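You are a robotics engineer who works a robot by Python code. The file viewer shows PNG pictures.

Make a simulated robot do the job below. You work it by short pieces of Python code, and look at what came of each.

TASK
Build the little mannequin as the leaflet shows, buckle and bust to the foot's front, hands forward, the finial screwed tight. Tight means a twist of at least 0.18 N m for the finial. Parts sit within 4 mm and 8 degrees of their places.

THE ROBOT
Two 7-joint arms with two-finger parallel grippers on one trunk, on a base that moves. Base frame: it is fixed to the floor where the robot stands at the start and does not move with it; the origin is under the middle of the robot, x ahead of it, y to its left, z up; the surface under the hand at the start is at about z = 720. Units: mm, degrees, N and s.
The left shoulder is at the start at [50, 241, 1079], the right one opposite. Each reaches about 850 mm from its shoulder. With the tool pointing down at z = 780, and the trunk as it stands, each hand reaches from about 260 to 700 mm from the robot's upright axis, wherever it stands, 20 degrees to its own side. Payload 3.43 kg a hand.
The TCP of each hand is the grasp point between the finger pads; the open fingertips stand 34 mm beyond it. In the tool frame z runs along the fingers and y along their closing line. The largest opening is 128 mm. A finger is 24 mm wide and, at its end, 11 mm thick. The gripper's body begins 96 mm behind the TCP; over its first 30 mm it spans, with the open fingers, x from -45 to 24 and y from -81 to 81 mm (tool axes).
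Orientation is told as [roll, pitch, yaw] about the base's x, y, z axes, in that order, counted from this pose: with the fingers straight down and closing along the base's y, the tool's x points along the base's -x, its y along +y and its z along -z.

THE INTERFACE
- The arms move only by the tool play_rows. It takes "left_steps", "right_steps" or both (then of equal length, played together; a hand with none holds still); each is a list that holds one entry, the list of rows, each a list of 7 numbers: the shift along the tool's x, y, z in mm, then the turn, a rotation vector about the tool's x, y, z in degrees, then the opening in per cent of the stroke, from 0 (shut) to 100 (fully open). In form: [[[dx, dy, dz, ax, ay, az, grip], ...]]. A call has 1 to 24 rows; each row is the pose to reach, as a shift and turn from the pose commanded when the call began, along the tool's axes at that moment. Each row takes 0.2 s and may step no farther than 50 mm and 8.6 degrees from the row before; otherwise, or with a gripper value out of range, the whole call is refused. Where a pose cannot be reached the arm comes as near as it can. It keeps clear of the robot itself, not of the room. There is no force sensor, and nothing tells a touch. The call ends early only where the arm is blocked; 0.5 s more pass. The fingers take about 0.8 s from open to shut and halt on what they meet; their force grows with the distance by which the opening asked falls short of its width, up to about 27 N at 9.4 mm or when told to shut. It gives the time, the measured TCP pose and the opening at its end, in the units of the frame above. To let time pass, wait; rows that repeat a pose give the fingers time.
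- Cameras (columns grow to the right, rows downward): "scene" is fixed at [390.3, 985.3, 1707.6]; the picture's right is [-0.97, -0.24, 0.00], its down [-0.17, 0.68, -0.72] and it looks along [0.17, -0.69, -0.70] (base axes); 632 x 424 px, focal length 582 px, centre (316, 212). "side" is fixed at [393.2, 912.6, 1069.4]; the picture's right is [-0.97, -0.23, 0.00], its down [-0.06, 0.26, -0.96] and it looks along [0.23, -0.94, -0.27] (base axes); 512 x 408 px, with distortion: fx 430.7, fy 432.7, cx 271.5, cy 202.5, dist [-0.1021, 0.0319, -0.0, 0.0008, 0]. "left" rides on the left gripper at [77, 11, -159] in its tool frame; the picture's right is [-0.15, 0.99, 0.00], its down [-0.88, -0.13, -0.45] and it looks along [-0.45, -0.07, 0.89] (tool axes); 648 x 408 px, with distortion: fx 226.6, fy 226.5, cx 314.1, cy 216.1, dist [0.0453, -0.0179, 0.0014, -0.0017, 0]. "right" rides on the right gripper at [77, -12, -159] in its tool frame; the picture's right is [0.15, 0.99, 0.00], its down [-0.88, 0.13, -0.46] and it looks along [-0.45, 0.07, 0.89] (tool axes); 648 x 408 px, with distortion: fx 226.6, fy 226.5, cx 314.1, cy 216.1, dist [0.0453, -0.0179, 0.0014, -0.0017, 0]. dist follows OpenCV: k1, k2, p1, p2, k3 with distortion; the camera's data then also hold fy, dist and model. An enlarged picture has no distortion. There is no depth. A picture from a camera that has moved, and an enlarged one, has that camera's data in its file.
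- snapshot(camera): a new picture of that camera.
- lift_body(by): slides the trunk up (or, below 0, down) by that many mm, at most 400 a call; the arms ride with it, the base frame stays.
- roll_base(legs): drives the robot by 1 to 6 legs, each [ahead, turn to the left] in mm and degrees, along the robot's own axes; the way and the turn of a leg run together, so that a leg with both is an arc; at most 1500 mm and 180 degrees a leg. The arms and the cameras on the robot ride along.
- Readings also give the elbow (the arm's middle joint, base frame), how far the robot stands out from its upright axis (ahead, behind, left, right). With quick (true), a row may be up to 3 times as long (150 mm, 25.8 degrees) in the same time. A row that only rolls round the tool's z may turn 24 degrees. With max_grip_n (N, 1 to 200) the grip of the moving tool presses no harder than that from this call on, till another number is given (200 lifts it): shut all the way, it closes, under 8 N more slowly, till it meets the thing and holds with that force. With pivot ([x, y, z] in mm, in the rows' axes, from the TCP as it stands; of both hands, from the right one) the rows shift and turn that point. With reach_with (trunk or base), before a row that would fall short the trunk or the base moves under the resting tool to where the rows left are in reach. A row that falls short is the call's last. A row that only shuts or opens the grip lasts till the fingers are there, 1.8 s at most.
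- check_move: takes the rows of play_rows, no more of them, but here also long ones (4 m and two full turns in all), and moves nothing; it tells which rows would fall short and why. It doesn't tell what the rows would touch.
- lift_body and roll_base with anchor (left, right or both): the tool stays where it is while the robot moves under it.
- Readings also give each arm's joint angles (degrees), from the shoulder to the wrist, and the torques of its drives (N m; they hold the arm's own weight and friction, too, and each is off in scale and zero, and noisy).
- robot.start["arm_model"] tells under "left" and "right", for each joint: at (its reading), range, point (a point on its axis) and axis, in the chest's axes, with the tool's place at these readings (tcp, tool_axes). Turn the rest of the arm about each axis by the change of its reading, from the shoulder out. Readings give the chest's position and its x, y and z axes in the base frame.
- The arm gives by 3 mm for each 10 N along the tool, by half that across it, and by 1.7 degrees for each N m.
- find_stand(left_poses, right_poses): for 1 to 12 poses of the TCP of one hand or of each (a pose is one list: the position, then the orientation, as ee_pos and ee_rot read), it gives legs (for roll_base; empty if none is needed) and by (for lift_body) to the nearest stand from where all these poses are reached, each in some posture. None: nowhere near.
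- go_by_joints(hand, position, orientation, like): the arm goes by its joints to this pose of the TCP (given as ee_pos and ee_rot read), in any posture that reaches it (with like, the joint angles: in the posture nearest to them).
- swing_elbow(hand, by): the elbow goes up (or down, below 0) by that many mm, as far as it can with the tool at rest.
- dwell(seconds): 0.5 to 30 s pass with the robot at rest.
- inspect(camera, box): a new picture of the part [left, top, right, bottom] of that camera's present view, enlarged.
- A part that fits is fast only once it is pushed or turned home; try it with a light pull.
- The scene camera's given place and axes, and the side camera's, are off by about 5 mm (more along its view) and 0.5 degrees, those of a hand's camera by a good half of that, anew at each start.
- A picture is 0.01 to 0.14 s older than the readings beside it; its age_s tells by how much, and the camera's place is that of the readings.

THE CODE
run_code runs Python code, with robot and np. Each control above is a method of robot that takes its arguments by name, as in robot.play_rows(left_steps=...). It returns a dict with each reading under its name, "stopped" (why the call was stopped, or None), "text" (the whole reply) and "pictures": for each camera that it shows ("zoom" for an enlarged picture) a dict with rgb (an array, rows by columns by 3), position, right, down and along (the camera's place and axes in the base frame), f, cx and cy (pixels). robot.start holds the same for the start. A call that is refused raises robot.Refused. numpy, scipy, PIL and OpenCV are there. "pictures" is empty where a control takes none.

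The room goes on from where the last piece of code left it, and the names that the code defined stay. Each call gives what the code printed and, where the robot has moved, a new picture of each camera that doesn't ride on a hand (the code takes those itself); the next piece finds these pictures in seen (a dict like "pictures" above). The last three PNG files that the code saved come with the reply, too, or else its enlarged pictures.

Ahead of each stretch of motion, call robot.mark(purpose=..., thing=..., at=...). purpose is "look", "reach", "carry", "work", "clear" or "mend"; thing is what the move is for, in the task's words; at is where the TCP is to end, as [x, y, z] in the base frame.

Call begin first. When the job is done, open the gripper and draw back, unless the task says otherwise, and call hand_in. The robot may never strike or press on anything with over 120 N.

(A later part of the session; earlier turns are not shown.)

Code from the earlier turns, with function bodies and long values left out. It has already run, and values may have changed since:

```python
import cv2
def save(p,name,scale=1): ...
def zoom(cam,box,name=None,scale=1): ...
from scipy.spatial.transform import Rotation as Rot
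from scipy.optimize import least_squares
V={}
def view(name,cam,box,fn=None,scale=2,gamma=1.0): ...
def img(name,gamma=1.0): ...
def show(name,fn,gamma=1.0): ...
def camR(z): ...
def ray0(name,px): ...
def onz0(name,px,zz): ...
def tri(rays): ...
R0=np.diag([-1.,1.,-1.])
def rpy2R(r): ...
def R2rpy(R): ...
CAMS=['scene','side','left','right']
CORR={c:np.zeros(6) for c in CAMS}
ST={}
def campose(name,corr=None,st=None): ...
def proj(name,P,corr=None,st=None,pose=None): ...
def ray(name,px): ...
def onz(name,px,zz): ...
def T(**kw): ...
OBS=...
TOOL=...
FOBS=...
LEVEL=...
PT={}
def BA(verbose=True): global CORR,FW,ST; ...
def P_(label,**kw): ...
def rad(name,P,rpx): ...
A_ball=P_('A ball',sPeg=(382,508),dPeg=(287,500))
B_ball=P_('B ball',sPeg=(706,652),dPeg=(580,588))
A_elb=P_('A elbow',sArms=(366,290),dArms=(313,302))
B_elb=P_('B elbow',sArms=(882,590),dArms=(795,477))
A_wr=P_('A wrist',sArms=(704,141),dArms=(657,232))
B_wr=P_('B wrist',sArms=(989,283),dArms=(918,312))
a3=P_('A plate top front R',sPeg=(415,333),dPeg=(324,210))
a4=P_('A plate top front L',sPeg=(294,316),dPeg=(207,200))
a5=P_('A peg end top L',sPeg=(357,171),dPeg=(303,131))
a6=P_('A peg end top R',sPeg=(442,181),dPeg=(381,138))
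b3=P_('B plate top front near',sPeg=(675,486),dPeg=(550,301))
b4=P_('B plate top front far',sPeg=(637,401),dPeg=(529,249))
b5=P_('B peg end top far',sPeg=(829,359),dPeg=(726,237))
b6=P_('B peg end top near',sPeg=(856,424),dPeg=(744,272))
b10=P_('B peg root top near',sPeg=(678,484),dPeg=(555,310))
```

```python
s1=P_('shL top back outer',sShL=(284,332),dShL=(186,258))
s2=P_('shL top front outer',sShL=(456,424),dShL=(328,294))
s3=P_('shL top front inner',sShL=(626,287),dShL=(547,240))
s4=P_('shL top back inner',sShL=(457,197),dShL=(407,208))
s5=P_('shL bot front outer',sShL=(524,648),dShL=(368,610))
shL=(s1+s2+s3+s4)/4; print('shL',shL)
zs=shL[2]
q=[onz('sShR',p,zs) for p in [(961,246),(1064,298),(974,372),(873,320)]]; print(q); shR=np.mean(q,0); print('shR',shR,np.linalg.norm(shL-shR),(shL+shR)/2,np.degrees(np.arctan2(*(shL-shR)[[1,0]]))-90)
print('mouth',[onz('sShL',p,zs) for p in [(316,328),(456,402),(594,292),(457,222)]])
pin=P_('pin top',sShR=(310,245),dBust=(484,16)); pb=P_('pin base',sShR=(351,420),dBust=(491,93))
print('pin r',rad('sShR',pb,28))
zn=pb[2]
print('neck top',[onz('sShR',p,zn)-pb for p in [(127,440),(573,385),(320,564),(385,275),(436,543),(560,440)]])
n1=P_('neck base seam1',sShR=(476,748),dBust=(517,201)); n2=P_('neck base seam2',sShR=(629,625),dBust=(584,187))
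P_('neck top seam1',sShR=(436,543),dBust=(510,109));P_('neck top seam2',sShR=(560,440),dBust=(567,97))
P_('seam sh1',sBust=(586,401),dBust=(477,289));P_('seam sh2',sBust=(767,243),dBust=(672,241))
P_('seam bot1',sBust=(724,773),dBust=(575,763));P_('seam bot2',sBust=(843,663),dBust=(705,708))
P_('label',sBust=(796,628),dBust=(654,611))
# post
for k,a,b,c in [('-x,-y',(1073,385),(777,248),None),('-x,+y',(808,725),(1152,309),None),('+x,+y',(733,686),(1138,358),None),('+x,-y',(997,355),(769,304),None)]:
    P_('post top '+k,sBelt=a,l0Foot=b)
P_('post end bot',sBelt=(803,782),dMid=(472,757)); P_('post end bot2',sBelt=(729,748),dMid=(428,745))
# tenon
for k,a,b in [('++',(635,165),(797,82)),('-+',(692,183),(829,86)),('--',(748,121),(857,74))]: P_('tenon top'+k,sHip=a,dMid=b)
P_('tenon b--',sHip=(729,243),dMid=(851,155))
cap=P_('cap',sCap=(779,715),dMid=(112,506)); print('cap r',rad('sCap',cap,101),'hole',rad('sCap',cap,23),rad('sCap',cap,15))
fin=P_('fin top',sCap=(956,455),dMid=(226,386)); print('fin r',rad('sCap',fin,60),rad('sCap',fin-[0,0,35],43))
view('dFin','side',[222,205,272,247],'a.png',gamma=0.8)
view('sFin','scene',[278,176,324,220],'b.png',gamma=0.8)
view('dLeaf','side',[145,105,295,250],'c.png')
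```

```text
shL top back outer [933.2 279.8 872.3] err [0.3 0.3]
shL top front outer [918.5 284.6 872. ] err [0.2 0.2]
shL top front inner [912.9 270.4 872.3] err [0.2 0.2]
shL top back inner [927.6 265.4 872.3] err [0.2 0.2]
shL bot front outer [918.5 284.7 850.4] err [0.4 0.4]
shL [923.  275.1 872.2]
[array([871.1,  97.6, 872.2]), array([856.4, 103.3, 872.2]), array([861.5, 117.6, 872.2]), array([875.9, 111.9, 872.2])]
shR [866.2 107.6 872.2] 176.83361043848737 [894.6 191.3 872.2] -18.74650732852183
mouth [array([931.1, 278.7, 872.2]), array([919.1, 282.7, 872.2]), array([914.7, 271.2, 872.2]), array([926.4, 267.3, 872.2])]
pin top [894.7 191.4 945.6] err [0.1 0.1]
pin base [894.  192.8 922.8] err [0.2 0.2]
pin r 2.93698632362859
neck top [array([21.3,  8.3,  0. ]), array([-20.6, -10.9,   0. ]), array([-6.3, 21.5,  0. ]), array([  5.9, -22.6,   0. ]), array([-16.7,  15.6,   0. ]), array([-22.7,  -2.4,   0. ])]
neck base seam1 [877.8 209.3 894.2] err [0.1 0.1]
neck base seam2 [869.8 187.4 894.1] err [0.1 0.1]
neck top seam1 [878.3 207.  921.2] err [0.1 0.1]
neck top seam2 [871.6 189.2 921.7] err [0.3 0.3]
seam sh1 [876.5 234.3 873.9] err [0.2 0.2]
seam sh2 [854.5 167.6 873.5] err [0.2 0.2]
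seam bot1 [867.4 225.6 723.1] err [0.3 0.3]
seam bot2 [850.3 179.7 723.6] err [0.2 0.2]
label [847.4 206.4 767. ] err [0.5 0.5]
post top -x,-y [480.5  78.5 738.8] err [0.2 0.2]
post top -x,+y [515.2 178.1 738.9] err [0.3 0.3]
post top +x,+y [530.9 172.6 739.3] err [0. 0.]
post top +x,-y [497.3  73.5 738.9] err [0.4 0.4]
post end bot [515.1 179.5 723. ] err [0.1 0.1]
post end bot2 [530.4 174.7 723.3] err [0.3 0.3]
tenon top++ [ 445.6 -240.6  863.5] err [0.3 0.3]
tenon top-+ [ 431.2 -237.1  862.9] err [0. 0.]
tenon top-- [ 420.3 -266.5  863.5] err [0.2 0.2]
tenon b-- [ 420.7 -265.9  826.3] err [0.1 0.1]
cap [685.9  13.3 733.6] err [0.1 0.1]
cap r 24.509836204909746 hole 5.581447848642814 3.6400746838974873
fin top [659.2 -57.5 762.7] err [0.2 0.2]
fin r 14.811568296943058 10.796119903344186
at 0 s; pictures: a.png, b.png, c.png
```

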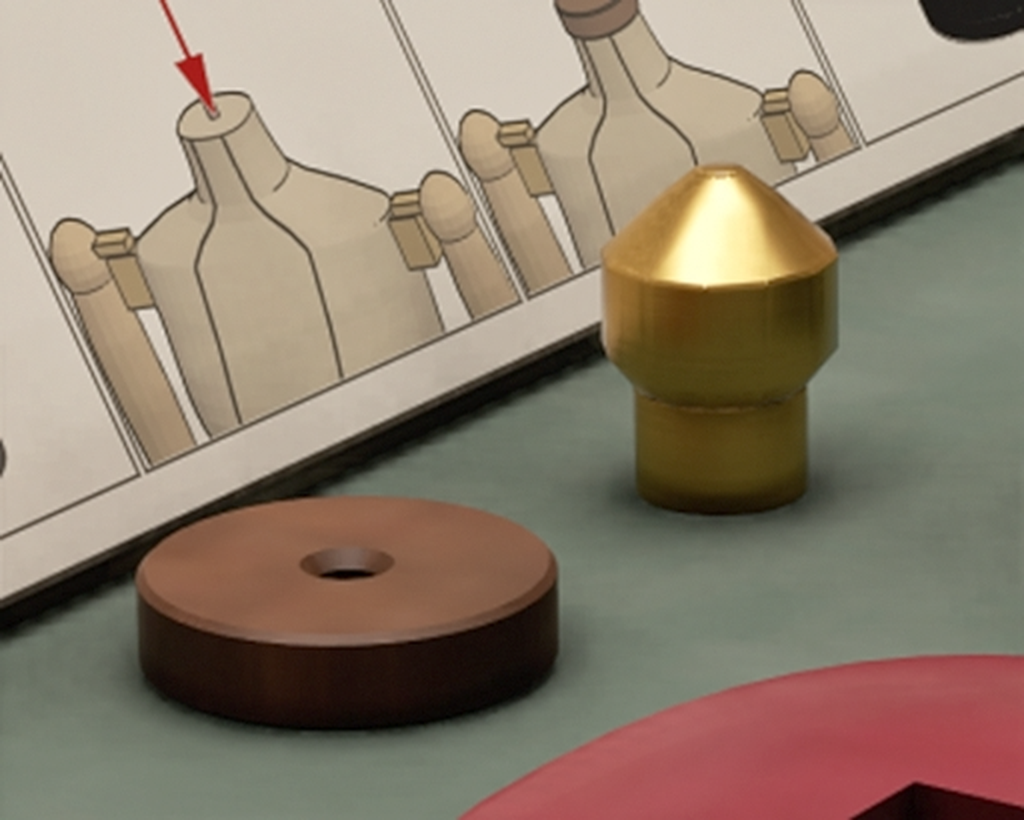

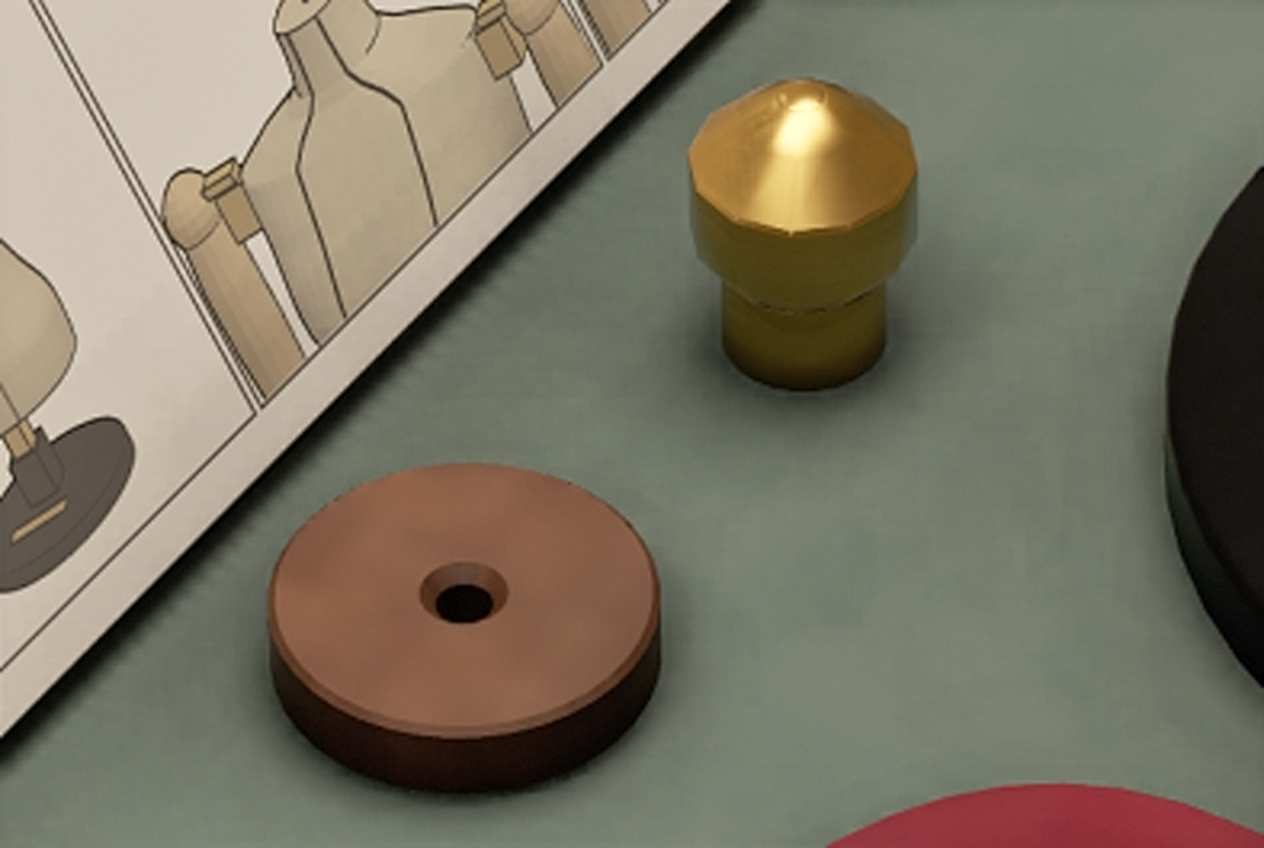

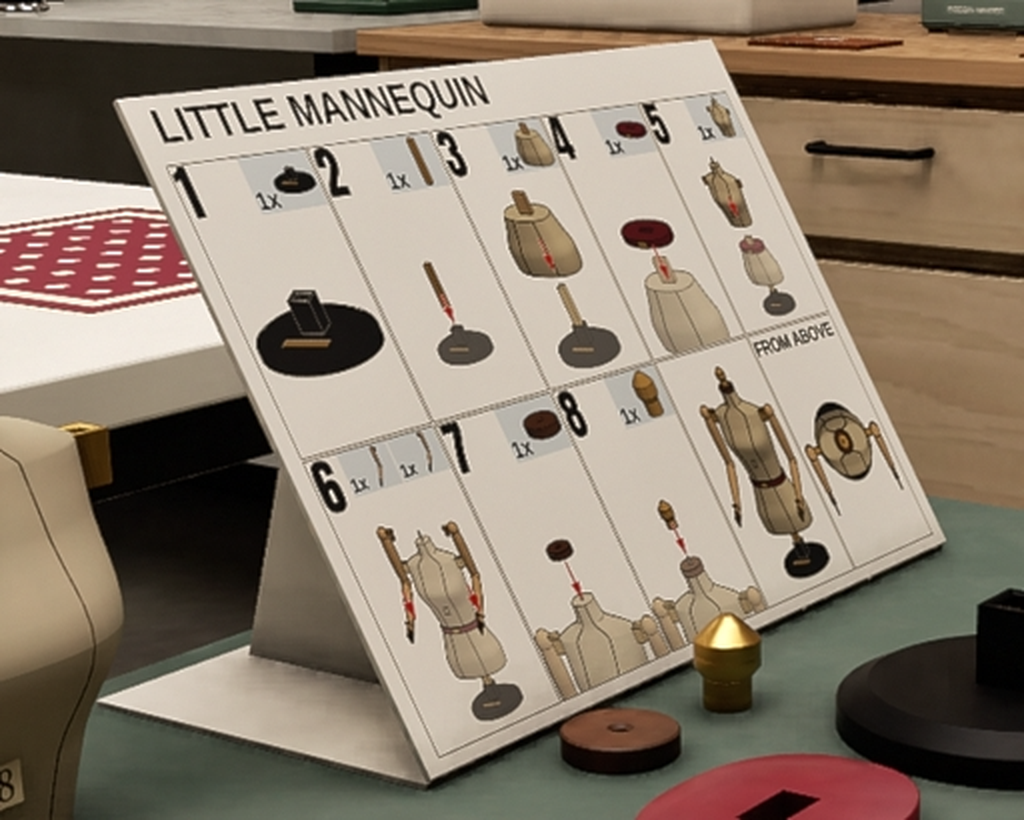

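```python
TH=np.radians(-18.9); U=np.array([np.cos(TH),np.sin(TH),0]); W=np.array([-np.sin(TH),np.cos(TH),0]); Z=np.array([0,0,1.])
def uv(p): return np.array([p@U,p@W,p[2]])
def xy(u,v,z): return u*U+v*W+z*Z
ZT=721.3
belt=(PT['bel++']+PT['bel-+']+PT['bel--']+PT['bel+-'])/4
print('belt rim',[uv(onz('sBelt',p,735.9)-belt) for p in [(222,410),(240,470),(300,520),(370,545),(440,552),(520,540),(590,507),(655,460),(720,398),(746,290),(700,190),(620,147),(525,131),(420,153),(340,210),(260,300)]])
sock=(PT['soc++']+PT['soc-+']+PT['soc--']+PT['soc+-'])/4
print('foot r',rad('sFoot',sock-[0,0,45],419), 'sock',sock,uv(sock))
print('leaflet',P_('lf top L',sBelt=(0,0),dLeaf=(0,0))*0 if False else '')
z=view('sLeaf','scene',[190,25,360,225])
P_('leaf top L',sLeaf=(306,360),dLeaf=(114,99)); P_('leaf top R',sLeaf=(758,34),dLeaf=(712,40)); P_('leaf bot L',sLeaf=(572,830),dLeaf=(430,781)); P_('leaf bot R',sLeaf=(948,452),dLeaf=(946,540))
AM=robot.start['arm_model']
def rotm(a,t):
    K=np.array([[0,-a[2],a[1]],[a[2],0,-a[0]],[-a[1],a[0],0]]); return np.eye(3)+np.sin(t)*K+(1-np.cos(t))*K@K
MOD={}
for h in('left','right'):
    m=AM[h]; ax=np.array(m['axis']); ax/=np.linalg.norm(ax,axis=1)[:,None]
    MOD[h]=dict(at=np.array(m['at']),ax=ax,pt=np.array(m['point']),tcp=np.array(m['tcp']),R=np.array(m['tool_axes']).T,rng=np.array(m['range']))
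def fk(h,q):
    m=MOD[h]; R=np.eye(3); t=np.zeros(3); pts=[];axs=[]
    for i in range(7):
        pts.append(R@m['pt'][i]+t); axs.append(R@m['ax'][i])
        Ri=rotm(m['ax'][i],np.radians(q[i]-m['at'][i]))
        t=t+R@(m['pt'][i]-Ri@m['pt'][i]); R=R@Ri
    return R@m['tcp']+t,R@m['R'],np.array(pts),np.array(axs)
def ik(h,p,R,q0,it=60,null=0.15):
    m=MOD[h]; q=np.array(q0,float); lo,hi=m['rng'].T; mid=(lo+hi)/2; half=(hi-lo)/2
    for k in range(it):
        pp,RR,pts,axs=fk(h,q)
        e=np.concatenate([(p-pp)/300,Rot.from_matrix(R@RR.T).as_rotvec()])
        J=np.vstack([np.cross(axs,pp-pts).T/300,axs.T])
        s=(q-mid)/half; w=1/(1+30*np.abs(s)**12)
        JW=J*w; Ji=JW.T@np.linalg.inv(JW@J.T+1e-4*np.eye(6))
        dq=Ji@e
        if k<it-8: dq+=(np.eye(7)-np.linalg.pinv(J)@J)@(-null*s**7)
        n=np.abs(dq).max()
        if n>0.35: dq*=0.35/n
        q=np.clip(q+np.degrees(dq),lo,hi)
        if np.linalg.norm(e)<1e-3 and n<2e-3: break
    pp,RR,pts,_=fk(h,q)
    err=np.linalg.norm(p-pp)+5*np.degrees(np.linalg.norm(Rot.from_matrix(R@RR.T).as_rotvec()))
    return q,err,np.minimum(q-lo,hi-q).min(),pts
def tochest(p,R,stand):
    x,y,hd,zc=stand; Rz=Rot.from_euler('z',hd,degrees=True).as_matrix()
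    return Rz.T@(p-np.array([x,y,zc])),Rz.T@R
def frame(z,x=None,y=None):
    z=np.array(z,float); z/=np.linalg.norm(z)
    if x is not None:
        x=np.array(x,float); x=x-z*(x@z); x/=np.linalg.norm(x); y=np.cross(z,x)
    else:
        y=np.array(y,float); y=y-z*(y@z); y/=np.linalg.norm(y); x=np.cross(y,z)
    return np.array([x,y,z]).T
SEEDS=[[60,40,-50,90,-60,60,-60],[30,20,0,80,0,0,0],[70,50,-70,70,60,-60,60],[100,40,-70,100,-60,90,-90]]
def best_ik(h,p,R,stand,seeds=None):
    pc,Rc=tochest(p,R,stand); out=[]
    for s in (seeds or SEEDS):
        q,e,mg,pts=ik(h,pc,Rc,s); out.append((mg if e<1.5 else -e,q,pts))
    return max(out,key=lambda o:o[0])
import time; t=time.time()
print(best_ik('left',np.array([506,125,760.]),frame(-Z,x=-U),(0,0,0,1079))[:2],time.time()-t)
for h in('left','right'):
    m=MOD[h]; print(np.linalg.norm(m['pt'][3]-m['pt'][1]),np.linalg.norm(m['pt'][5]-m['pt'][3]),np.linalg.norm(m['tcp']-m['pt'][5]))
```

```text
belt rim [array([33.8, 46.6,  0. ]), array([21.7, 58.2,  0. ]), array([ 4.2, 62.9,  0. ]), array([-11.1,  60.9,   0. ]), array([-23.7,  55.1,   0. ]), array([-35.3,  43.9,   0. ]), array([-42.4,  29. ,   0. ]), array([-46.7,  11.3,   0. ]), array([-49. , -10.2,   0. ]), array([-38., -39.,   0.]), array([-15.3, -58.6,   0. ]), array([  5.4, -60.5,   0. ]), array([ 24.7, -53.8,   0. ]), array([ 39.7, -36.4,   0. ]), array([ 44.7, -13.4,   0. ]), array([44.3, 17. ,  0. ])]
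foot r 79.27401495935507 sock [530.6 -61.6 776.2] [521.9 113.6 776.2]
leaflet 
leaf top L [887.9  22.1 986.3] err [0.5 0.5]
leaf top R [ 750.4 -370.4  985.5] err [0.4 0.4]
leaf bot L [747.6  69.6 725.7] err [0.4 0.4]
leaf bot R [ 611.6 -325.8  726.7] err [0.2 0.2]
(np.float64(31.190166197886185), array([  83.7,   27.3,  -95.9,   84.7,  -94.8,   80.8, -140.8])) 0.1455240249633789
310.656739827096 300.6942799588978 236.0002754235681
310.6329184101389 300.5653007251502 236.00002118643974
at 0 s; pictures: 047_zoom.png
```

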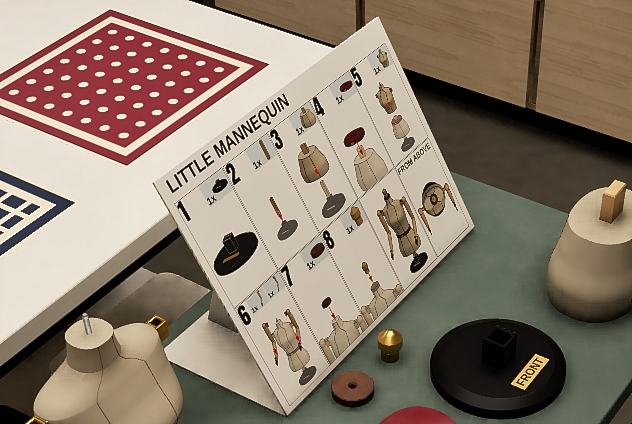

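```python
def dirv(azT,tilt):  # tool z: tilt from straight down toward azimuth azT (table frame)
    a=np.radians(azT); t=np.radians(tilt); return np.sin(t)*(np.cos(a)*U+np.sin(a)*W)-np.cos(t)*Z
def hv(azT): a=np.radians(azT); return np.cos(a)*U+np.sin(a)*W
def tilted(azT,tilt,camup=False):
    # camup False: camera on the hand's near/lower side (as at the start)
    z=dirv(azT,tilt); x=-dirv(azT,tilt+90); return frame(z,x=-x if camup else x)
al=30
def armgrasp(ball,azT,camup=True,al=30,t=0):
    R=tilted(azT,90-al,camup); return ball+hv(azT)*t+Z*13, R
def armmount(side,camup=True,al=30):  # side=+1 left(+v)
    R=tilted(90*side,al,camup); # medial = 'up' at pick
    m=-side*W; z=-np.cos(np.radians(al))*Z-np.sin(np.radians(al))*m
    x=(np.cos(np.radians(al))*m-np.sin(np.radians(al))*Z)*(1 if camup else -1)
    return xy(521.9,113.6+side*100,1090),frame(z,x=x)
tasks={}
for tl,az in[(0,0),(30,0),(45,0)]:
    tasks['bustpick%d'%tl]=('left',np.array([894.6,191.3,925]),tilted(az,tl))
    tasks['bustplace%d'%tl]=('left',xy(521.9,113.6,1160),tilted(az,tl))
for cu in(True,False):
    tasks['Apick%d'%cu]=('left',*armgrasp(A_ball,-61.3,cu))
    tasks['Amount%d'%cu]=('left',*armmount(1,cu))
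    tasks['Bpick2_%d'%cu]=('left',*armgrasp(xy(420,480,737),-80,cu))
    tasks['Bmount%d'%cu]=('left',*armmount(-1,cu))
tasks['Bdirect']=('left',*armgrasp(B_ball,-125.3,True))
tasks['finpick']=('right',np.array([659,-57.5,775]),tilted(0,0,True))
tasks['finscrew']=('right',xy(521.9,113.6,1195),tilted(0,0))
tasks['cappick']=('left',np.array([686,13,757]),tilted(-70,30))
def evalstand(st,keys=None):
    return {k:int(best_ik(h,p,R,st)[0]) for k,(h,p,R) in tasks.items() if keys is None or k in keys}
t=time.time()
for (u0,v0,hd) in[(150,270,0),(150,370,0),(150,370,-20),(150,470,-20)]:
    p=xy(u0,v0,0)
    for zc in(1079,1200):
        print((u0,v0,hd,zc),evalstand((p[0],p[1],hd-18.9,zc)))
print(time.time()-t)
```

```text
(150, 270, 0, 1079) {'bustpick0': 18, 'bustplace0': -53, 'bustpick30': 41, 'bustplace30': 7, 'bustpick45': 40, 'bustplace45': 8, 'Apick1': 47, 'Amount1': -26, 'Bpick2_1': 21, 'Bmount1': 7, 'Apick0': 47, 'Amount0': -26, 'Bpick2_0': 21, 'Bmount0': 8, 'Bdirect': 12, 'finpick': 37, 'finscrew': 4, 'cappick': 46}
(150, 270, 0, 1200) {'bustpick0': 26, 'bustplace0': 6, 'bustpick30': 45, 'bustplace30': 8, 'bustpick45': 46, 'bustplace45': 5, 'Apick1': 55, 'Amount1': 1, 'Bpick2_1': 42, 'Bmount1': 10, 'Apick0': 68, 'Amount0': 2, 'Bpick2_0': 42, 'Bmount0': 11, 'Bdirect': 6, 'finpick': 44, 'finscrew': 16, 'cappick': 42}
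(150, 370, 0, 1079) {'bustpick0': 17, 'bustplace0': -206, 'bustpick30': 40, 'bustplace30': -201, 'bustpick45': 38, 'bustplace45': -161, 'Apick1': 32, 'Amount1': -250, 'Bpick2_1': 12, 'Bmount1': -143, 'Apick0': 33, 'Amount0': -235, 'Bpick2_0': 12, 'Bmount0': -143, 'Bdirect': 22, 'finpick': 33, 'finscrew': 0, 'cappick': 29}
(150, 370, 0, 1200) {'bustpick0': 22, 'bustplace0': -134, 'bustpick30': 45, 'bustplace30': -153, 'bustpick45': 44, 'bustplace45': -163, 'Apick1': 53, 'Amount1': -229, 'Bpick2_1': 34, 'Bmount1': -150, 'Apick0': 53, 'Amount0': -229, 'Bpick2_0': 34, 'Bmount0': -150, 'Bdirect': 23, 'finpick': 45, 'finscrew': 9, 'cappick': 24}
(150, 370, -20, 1079) {'bustpick0': 21, 'bustplace0': -77, 'bustpick30': 32, 'bustplace30': 4, 'bustpick45': 27, 'bustplace45': 4, 'Apick1': 26, 'Amount1': -45, 'Bpick2_1': 6, 'Bmount1': 12, 'Apick0': 26, 'Amount0': -45, 'Bpick2_0': 6, 'Bmount0': 13, 'Bdirect': 35, 'finpick': 31, 'finscrew': 2, 'cappick': 42}
(150, 370, -20, 1200) {'bustpick0': 29, 'bustplace0': 10, 'bustpick30': 38, 'bustplace30': 8, 'bustpick45': 31, 'bustplace45': 4, 'Apick1': 24, 'Amount1': 5, 'Bpick2_1': 29, 'Bmount1': 16, 'Apick0': 43, 'Amount0': 3, 'Bpick2_0': 25, 'Bmount0': 17, 'Bdirect': 33, 'finpick': 27, 'finscrew': 15, 'cappick': 52}
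(150, 470, -20, 1079) {'bustpick0': 21, 'bustplace0': -183, 'bustpick30': 32, 'bustplace30': -172, 'bustpick45': 33, 'bustplace45': -154, 'Apick1': 14, 'Amount1': -212, 'Bpick2_1': 1, 'Bmount1': -163, 'Apick0': 14, 'Amount0': -216, 'Bpick2_0': 1, 'Bmount0': -293, 'Bdirect': 44, 'finpick': 33, 'finscrew': 0, 'cappick': 39}
(150, 470, -20, 1200) {'bustpick0': 29, 'bustplace0': -175, 'bustpick30': 40, 'bustplace30': -183, 'bustpick45': 31, 'bustplace45': -192, 'Apick1': 36, 'Amount1': -294, 'Bpick2_1': 25, 'Bmount1': -130, 'Apick0': 33, 'Amount0': -233, 'Bpick2_0': 25, 'Bmount0': -130, 'Bdirect': 46, 'finpick': 36, 'finscrew': 13, 'cappick': 34}
15.694445610046387
at 0 s; pictures: none, as the robot has not moved
```

```python
al=25
def armgrasp(ball,azT,al=25,t0=12):
    R=tilted(azT,90-al,True); a=np.radians(al)
    tip=ball+hv(azT)*(t0+14.5/np.tan(a)+12*np.sin(a))+Z*(-14.5+12*np.cos(a))
    return tip-34*R[:,2],R
def armframe(d,m): return frame(d,x=m)
def mountpose(side,up=0,al=25,t0=12):
    p,R=armgrasp(np.zeros(3),0,al,t0); F0=armframe(U,Z); F1=armframe(-Z,-side*W); M=F1@F0.T
    return xy(521.9,113.6+side*113.7,1071+up)+M@p,M@R
tasks={'bustpick':('left',np.array([894.6,191.3,931]),tilted(0,0)),
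'bustplace':('left',xy(521.9,113.6,1165),tilted(0,0)),
'Apick':('left',*armgrasp(A_ball,-61.3)),'Bpick':('left',*armgrasp(B_ball,-125.3)),
'Amount':('left',*mountpose(1,28)),'Bmount':('left',*mountpose(-1,28)),
'finscrew':('right',xy(521.9,113.6,1195),tilted(0,0))}
SEEDS=[[60,40,-50,90,-60,60,-60],[100,60,-70,70,-60,90,60]]
t=time.time()
for u0 in(110,160):
  for v0,hd in[(150,15),(150,0),(200,10),(200,0),(200,-10),(250,0),(250,-10),(250,-20),(300,-10),(300,-20),(300,-30)]:
    p=xy(u0,v0,0); print((u0,v0,hd),list(evalstand((p[0],p[1],hd-18.9,1225)).values()))
print(time.time()-t)
```

```text
(110, 150, 15) [-131, 8, -44, -174, 8, 9, 19]
(110, 150, 0) [-42, 24, -15, -122, 18, 18, 21]
(110, 200, 10) [-88, 5, -1, -125, 5, 6, 18]
(110, 200, 0) [-22, 18, 33, -92, 16, 14, 20]
(110, 200, -10) [8, 24, 41, -65, 18, 16, 20]
(110, 250, 0) [-21, 8, 50, -65, 8, 7, 18]
(110, 250, -10) [13, 21, 46, -37, 16, 13, 20]
(110, 250, -20) [21, 23, 18, -20, 17, 9, 19]
(110, 300, -10) [17, 11, 50, -13, 11, 7, 18]
(110, 300, -20) [26, 22, 18, 11, 15, 13, 18]
(110, 300, -30) [27, 23, 1, 13, 16, 6, 16]
(160, 150, 15) [-69, 13, -19, -133, 11, 9, 20]
(160, 150, 0) [5, 25, 26, -84, 20, 17, 23]
(160, 200, 10) [-25, 9, 38, -85, 8, 4, 19]
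(160, 200, 0) [12, 20, 46, -52, 18, 10, 21]
(160, 200, -10) [20, 25, 35, -34, 20, 14, 22]
(160, 250, 0) [17, 11, 51, -25, 10, 3, 19]
(160, 250, -10) [25, 22, 38, 4, 18, 9, 21]
(160, 250, -20) [28, 25, 6, 12, 19, 10, 21]
(160, 300, -10) [29, 13, 43, 17, 12, 3, 19]
(160, 300, -20) [28, 24, 5, 20, 17, 9, 20]
(160, 300, -30) [27, 24, 5, 19, 18, 15, 19]
10.666836500167847
at 0 s; pictures: none, as the robot has not moved
```

```python
TL=np.array([887.9,22.1,986.3]);TR=np.array([750.4,-370.4,985.5]);BL=np.array([747.6,69.6,725.7])
ex=(TR-TL); ey=(BL-TL); Wd,Hd=np.linalg.norm(ex),np.linalg.norm(ey); print(Wd,Hd)
def rect(x0,y0,x1,y1,s=6):
    xs,ys=np.meshgrid(np.arange(x0,x1,1/s),np.arange(y0,y1,1/s))
    P=TL+xs[...,None]*ex/Wd+ys[...,None]*ey/Hd
    V['_full']=dict(robot.start['pictures']['scene'],cam='scene',scale=1,st=None)
    px=proj('_full',P); b=[px[...,0].min()-1,px[...,1].min()-1,px[...,0].max()+1,px[...,1].max()+1]
    view('_t','scene',b); V['_t']['st']=None
    px=(proj('_t',P)/2-0.5).astype(np.float32)
    return cv2.remap(V['_t']['rgb'],px[...,0],px[...,1],cv2.INTER_CUBIC)
save(rect(80,35,260,170),'a.png'); save(rect(240,160,416,300),'b.png'); save(rect(0,160,250,300,5),'c.png')
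```

```text
415.88837444679797 299.7543994672971
at 0 s; pictures: a.png, b.png, c.png
```

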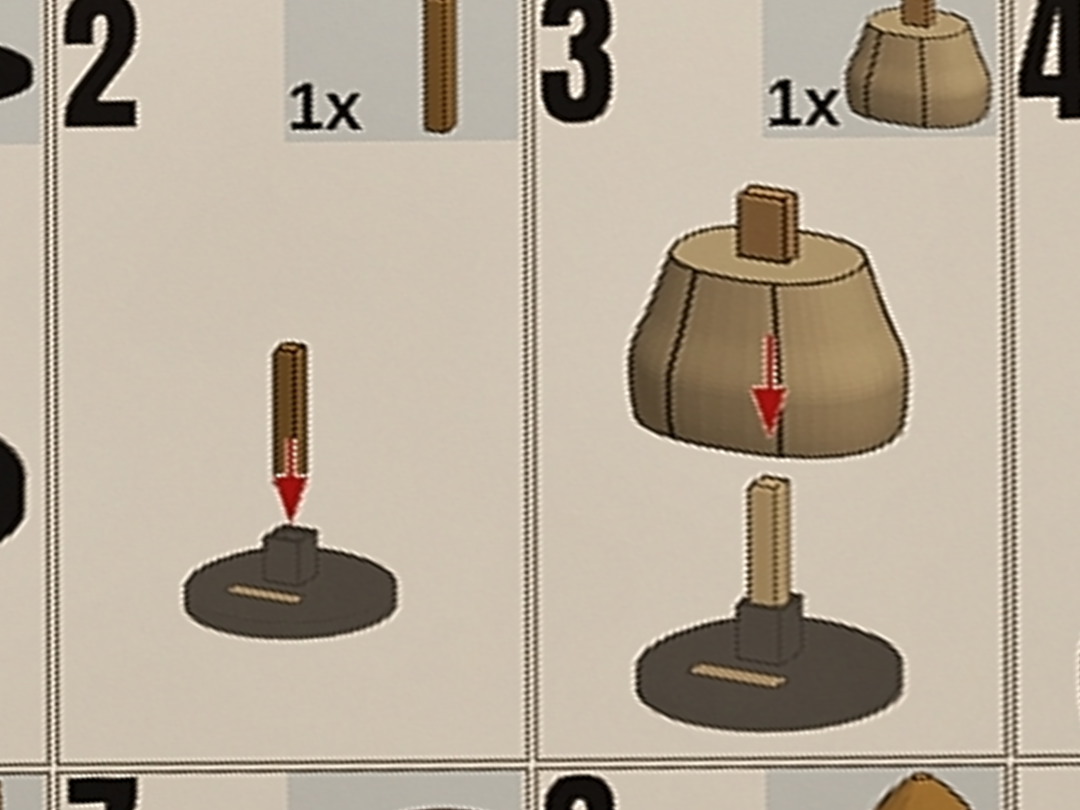

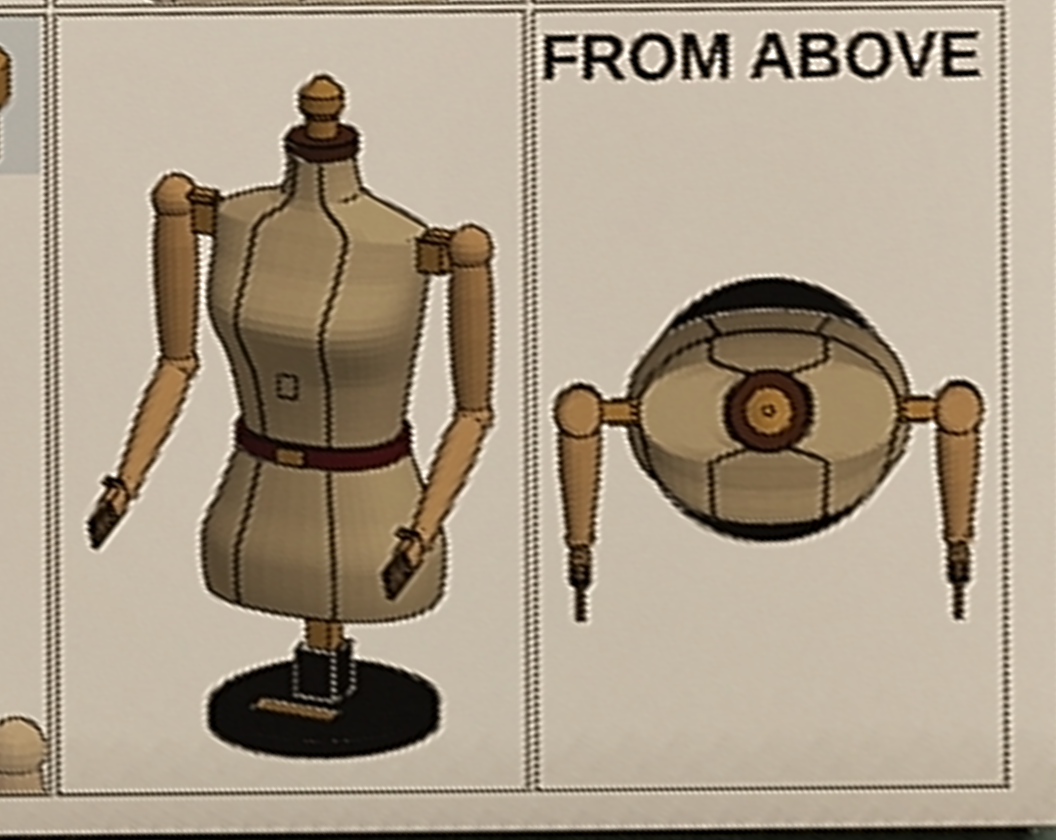

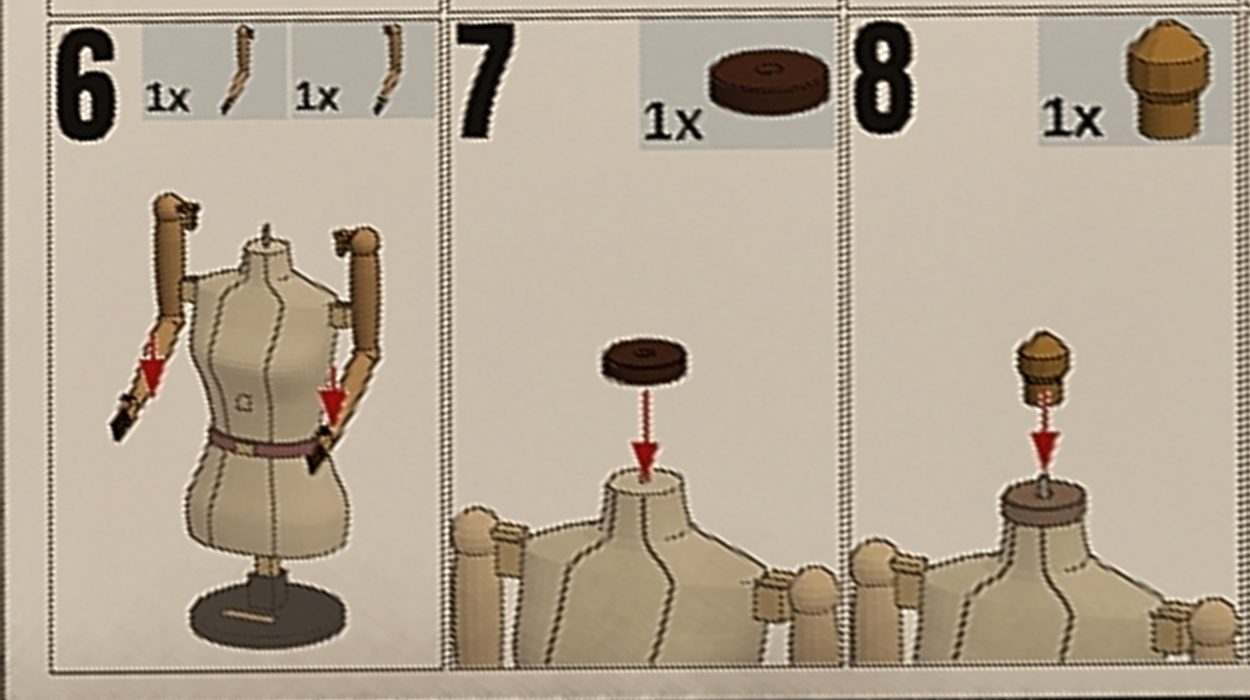

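```python
from scipy.interpolate import PchipInterpolator
from scipy.spatial.transform import RotationSpline, Slerp
CMD={'left':[TOOL['left0'][0].copy(),TOOL['left0'][1].copy()],'right':[TOOL['right0'][0].copy(),TOOL['right0'][1].copy()]}
GRIP={'left':100.,'right':100.}
LAST=dict(robot.start); LOG=[]
def ang(Ra,Rb): return np.degrees(Rot.from_matrix(Ra.T@Rb).magnitude())
def pct(mm): return float(np.clip(mm/128*100,0,100))
def path(h,wps,v=42,w=7.2,n=None,start=None,ease=True):
    # wps: list of (p,R,grip or None) -> list of absolute (p,R,grip)
    p0,R0_,g0=start or (CMD[h][0],CMD[h][1],GRIP[h])
    P=[np.array(p0,float)];Rs=[R0_];G=[g0]
    for wp in wps:
        P.append(np.array(wp[0],float)); Rs.append(Rs[-1] if wp[1] is None else wp[1]); G.append(G[-1] if len(wp)<3 or wp[2] is None else wp[2])
    s=[0]
    for i in range(1,len(P)): s.append(s[-1]+max(np.linalg.norm(P[i]-P[i-1])/v,ang(Rs[i-1],Rs[i])/w,1e-3))
    s=np.array(s); pi=PchipInterpolator(s,np.array(P)); sl=Slerp(s,Rot.from_matrix(np.array(Rs)))
    ss=np.linspace(0,s[-1],600); pp=pi(ss); rr=sl(ss)
    ds=np.maximum(np.linalg.norm(np.diff(pp,axis=0),axis=1)/v,np.degrees((rr[:-1].inv()*rr[1:]).magnitude())/w)+1e-9
    L=np.concatenate([[0],np.cumsum(ds)])
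    N=n or max(1,int(np.ceil(L[-1]+(1.6 if ease and L[-1]>1.5 else 0))))
    wt=np.ones(N)
    if ease and N>=5: wt[0]=0.45; wt[1]=0.85; wt[-1]=0.3; wt[-2]=0.7
    elif ease and N>=3: wt[0]=0.7; wt[-1]=0.55
    f=np.cumsum(wt)/wt.sum(); sk=np.minimum(np.interp(f*L[-1],L,ss),s[-1]); sk[-1]=s[-1]
    return [(pi(x),sl(x).as_matrix(),float(np.interp(x,s,G))) for x in sk]
def torows(h,pts,base=None):
    p0,Rb=base or CMD[h]
    return [[*map(float,Rb.T@(p-p0)),*map(float,np.degrees(Rot.from_matrix(Rb.T@R).as_rotvec())),float(g)] for p,R,g in pts]
def meas(h,r=None):
    r=r or LAST; return np.array(r[h+'_ee_pos']),rpy2R(r[h+'_ee_rot'])
def report(h):
    p,R=meas(h); e=np.degrees(Rot.from_matrix(R@CMD[h][1].T).as_rotvec())
    print(h,'uv',uv(p),'meas-cmd(uvz)',uv(p-CMD[h][0]),'rot',np.round(uv(e),2).tolist(),'open',LAST[h+'_opening'],'q',LAST[h+'_joint angles'],'tq',LAST[h+'_joint torques'],'elbow',LAST[h+'_elbow'])
def play(left=None,right=None,quiet=False,**kw):
    global LAST
    d={k:v for k,v in(('left',left),('right',right)) if v}
    N=max(len(v) for v in d.values())
    for k in d: d[k]=list(d[k])+[d[k][-1]]*(N-len(d[k]))
    for i in range(0,N,24):
        a={k+'_steps':[torows(k,v[i:i+24])] for k,v in d.items()}
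        r=robot.play_rows(**a,**kw); LAST=r
        for k,v in d.items():
            e=v[i:i+24][-1]; CMD[k]=[np.array(e[0]),np.array(e[1])]; GRIP[k]=e[2]
            LOG.append((k,CMD[k][0].copy(),CMD[k][1].copy(),meas(k)))
        if r['stopped']: print('STOPPED',r['stopped']); print(r['text']); break
    if not quiet:
        for k in d: report(k)
        print('clock',r['clock'],'chest',r['chest position'])
    return r
def check(h,pts):
    k=max(1,int(np.ceil(len(pts)/24))); sub=pts[::-1][::k][::-1]
    r=robot.check_move(**{h+'_steps':[torows(h,sub)]}); print(r['text'][:700])
def stand_now():
    x,y,hd=LAST['robot x, y, heading']; return (x,y,hd,LAST['chest position'][2])
def simq(h,pts,q=None,st=None,every=3):
    q=np.array(LAST[h+'_joint angles'] if q is None else q); st=st or stand_now()
    for i,(p,R,g) in enumerate(pts):
        q,e,mg,pp=ik(h,*tochest(p,R,st),q,it=20,null=0.05)
        if i%every==0 or i==len(pts)-1 or e>2: print(i,q.round(0),'err %.1f margin %.0f'%(e,mg))
    return q
postc=np.array([506.0,125.7,730.2]); print(uv(postc))
Rpost=tilted(-90,45,True)
tip=postc+26*W; tip[2]=731.3
Gpost=tip-34*Rpost[:,2]
pre=Gpost+np.array([0,0,45.])
p1=path('left',[(pre,Rpost,pct(48))])
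print(len(p1)); q=simq('left',p1); check('left',p1)
Rins=tilted(0,45); ins=xy(521.9-24,113.6,776+80+24+12)
p2=path('left',[(Gpost+Z*70,None),(ins,Rins)],start=(Gpost,Rpost,0)); print(len(p2)); simq('left',p2,q)
```

```text
[438.  282.8 730.2]
14
0 [119.  41. -76. 122. -52. 103. -89.] err 0.0 margin 12
3 [110.  46. -85. 115. -58.  95. -89.] err 0.0 margin 20
6 [ 97.  49. -88. 102. -61.  89. -90.] err 0.0 margin 26
9 [ 87.  46. -89.  85. -57.  83. -92.] err 0.0 margin 32
12 [ 78.  40. -88.  64. -51.  81. -95.] err 0.0 margin 34
13 [ 77.  39. -88.  61. -50.  81. -95.] err 0.0 margin 34
every row is in reach
20
0 [ 75.  38. -88.  58. -50.  79. -98.] err 0.0 margin 36
3 [ 83.  41. -88.  69. -56.  80. -95.] err 0.0 margin 35
6 [ 89.  42. -90.  81. -67.  76. -98.] err 0.0 margin 39
9 [ 93.  40. -91.  93. -81.  72. -98.] err 0.0 margin 43
12 [ 97.  35. -94. 103. -96.  69. -96.] err 0.0 margin 41
15 [  99.   26.  -98.  109. -114.   68.  -92.] err 0.0 margin 35
18 [ 101.   14. -104.  110. -129.   69.  -90.] err 0.0 margin 34
19 [ 101.   13. -105.  109. -130.   69.  -89.] err 0.0 margin 34
at 0 s; pictures: scene, side
```

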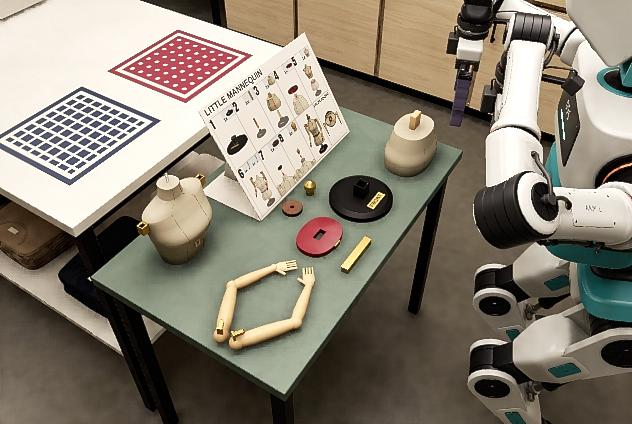

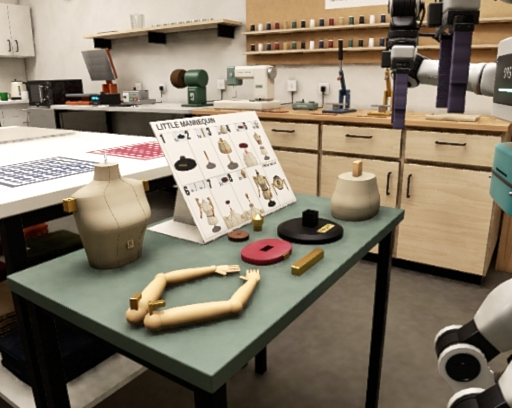

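```python
ten=np.array([433.1,-253.7,864.]); print(uv(ten))
Rdn=tilted(0,0)
pr=path('right',[(ten+Z*55,Rdn,pct(62))],n=len(p1))
robot.mark(purpose='reach',thing='post (left hand), hips (right hand)',at=Gpost.tolist())
r=play(left=p1,right=pr)
NST={'left':0,'right':0}
def hview(name,h,box,fn=None,gamma=1.0,st=None):
    z=view(name,h,box,fn,gamma=gamma); z['st']=st or (h+'@%.1f'%LAST['clock']); z['cmd']=(CMD[h][0].copy(),CMD[h][1].copy()); return z
def snap(h,fn=None,scale=2):
    p=robot.snapshot(camera=h)['pictures'][h]
    if fn: save(p,fn,scale)
    return p
L=snap('left','a.png'); R=snap('right','b.png')
for h,p in(('left',L),('right',R)):
    print(h,'cam in cmd tool',CMD[h][1].T@(p['position']-CMD[h][0]),'in meas tool',meas(h)[1].T@(p['position']-meas(h)[0]))
```

```text
[491.9 -99.7 864. ]
left uv [437.3 333.5 798. ] meas-cmd(uvz) [-0.7  0.7 -2.3] rot [-0.0, 0.28, -0.28] open 48.3 q [75.1, 39.2, -85.1, 60.8, -52.3, 81.6, -94.9] tq [15.39, 1.93, 5.85, 0.25, 0.68, 0.0, 0.04] elbow [295.4, 419.3, 1018.5]
right uv [ 491.6 -100.1  918.2] meas-cmd(uvz) [-0.3 -0.4 -0.8] rot [0.1, 0.3, -0.1] open 61.5 q [94.4, 54.5, -82.2, 107.9, -83.6, 100.1, -106.7] tq [8.92, -0.55, 8.24, -0.69, -0.03, -0.04, -0.08] elbow [247.0, -481.4, 1098.1]
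clock 4.1 chest [0.2, -0.4, 1082.1]
left cam in cmd tool [  76.4   11.1 -158.3] in meas tool [  78.5   11.5 -159.4]
right cam in cmd tool [  75.7  -11.3 -157.2] in meas tool [  76.2  -10.8 -157.6]
at 4 s; pictures: scene, side, a.png, b.png
```

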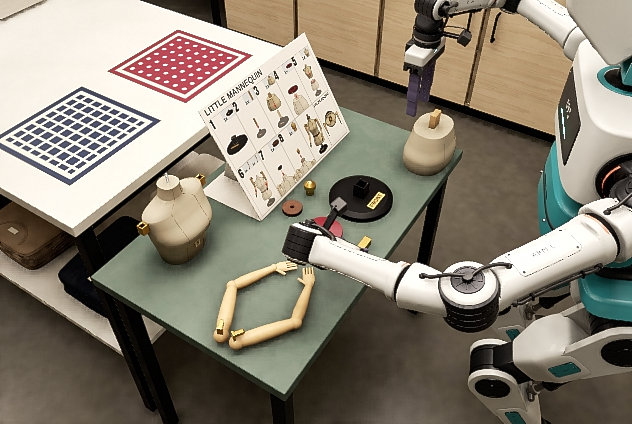

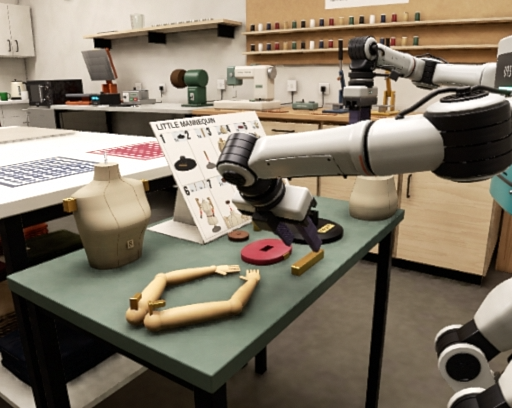

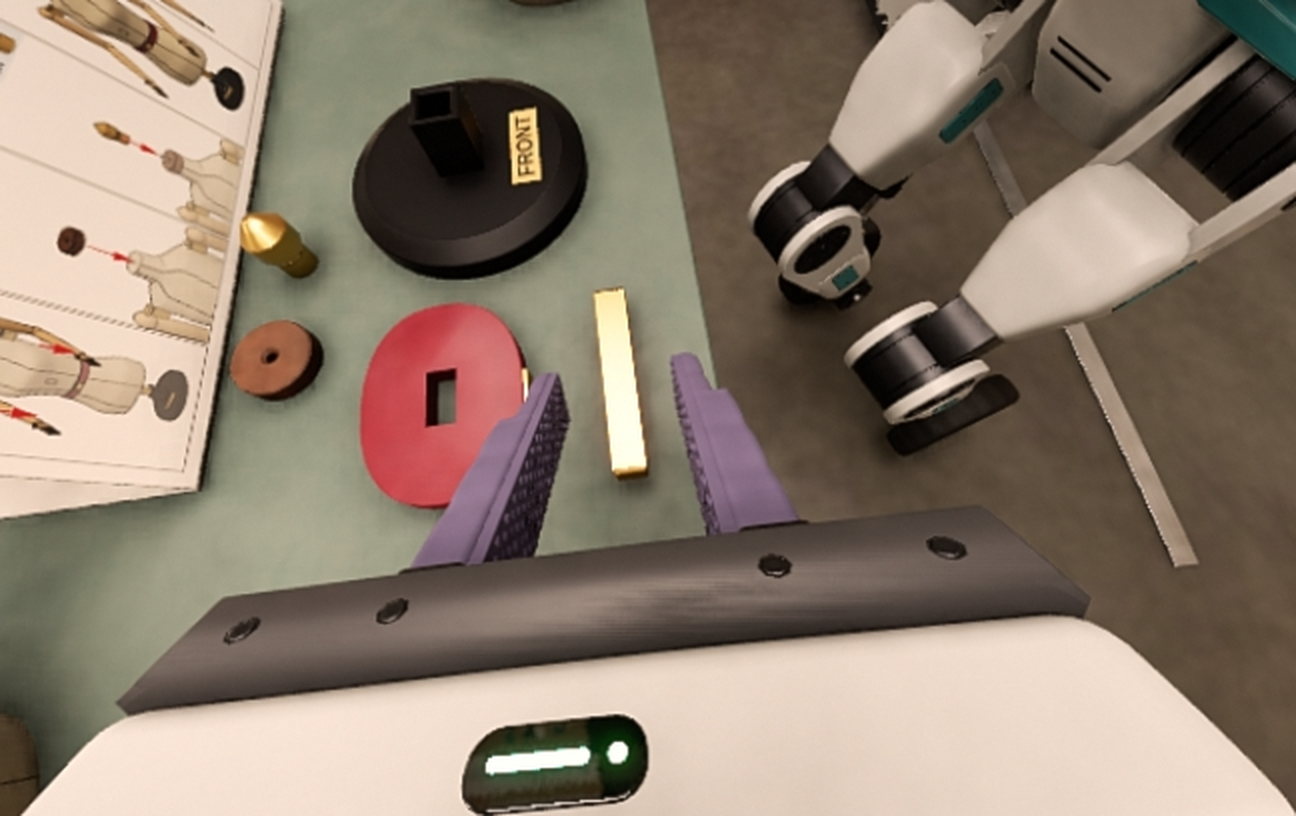

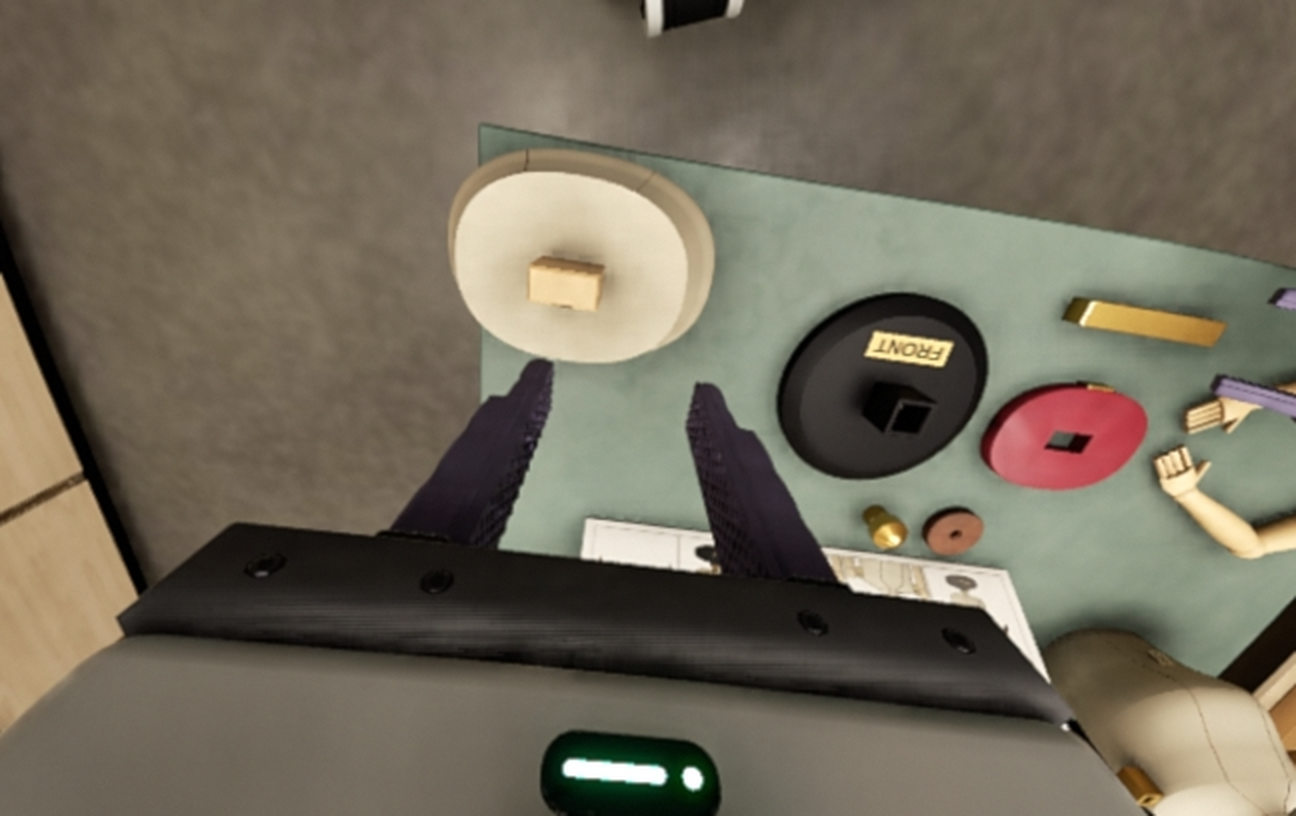

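```python
hview('l1a','left',[170,25,300,110],'a.png',gamma=0.6)
hview('l1b','left',[200,135,370,245],'b.png',gamma=1.0)
hview('r1a','right',[225,110,375,225],'c.png',gamma=0.9)
for n,ks in(('l1a',['soc++','soc-+','soc--','soc+-','lab++','lab-+','lab--','lab+-']),('l1b',['bel++','bel-+','bel--','bel+-'])):
    print(n,{k:proj(n,PT[k]).round(0).tolist() for k in ks})
```

```text
l1a {'soc++': [362.0, 334.0], 'soc-+': [597.0, 291.0], 'soc--': [599.0, 116.0], 'soc+-': [371.0, 159.0], 'lab++': [854.0, 609.0], 'lab-+': [992.0, 586.0], 'lab--': [968.0, 246.0], 'lab+-': [838.0, 269.0]}
l1b {'bel++': [111.0, 566.0], 'bel-+': [224.0, 548.0], 'bel--': [223.0, 346.0], 'bel+-': [116.0, 362.0]}
at 4 s; pictures: a.png, b.png, c.png
```

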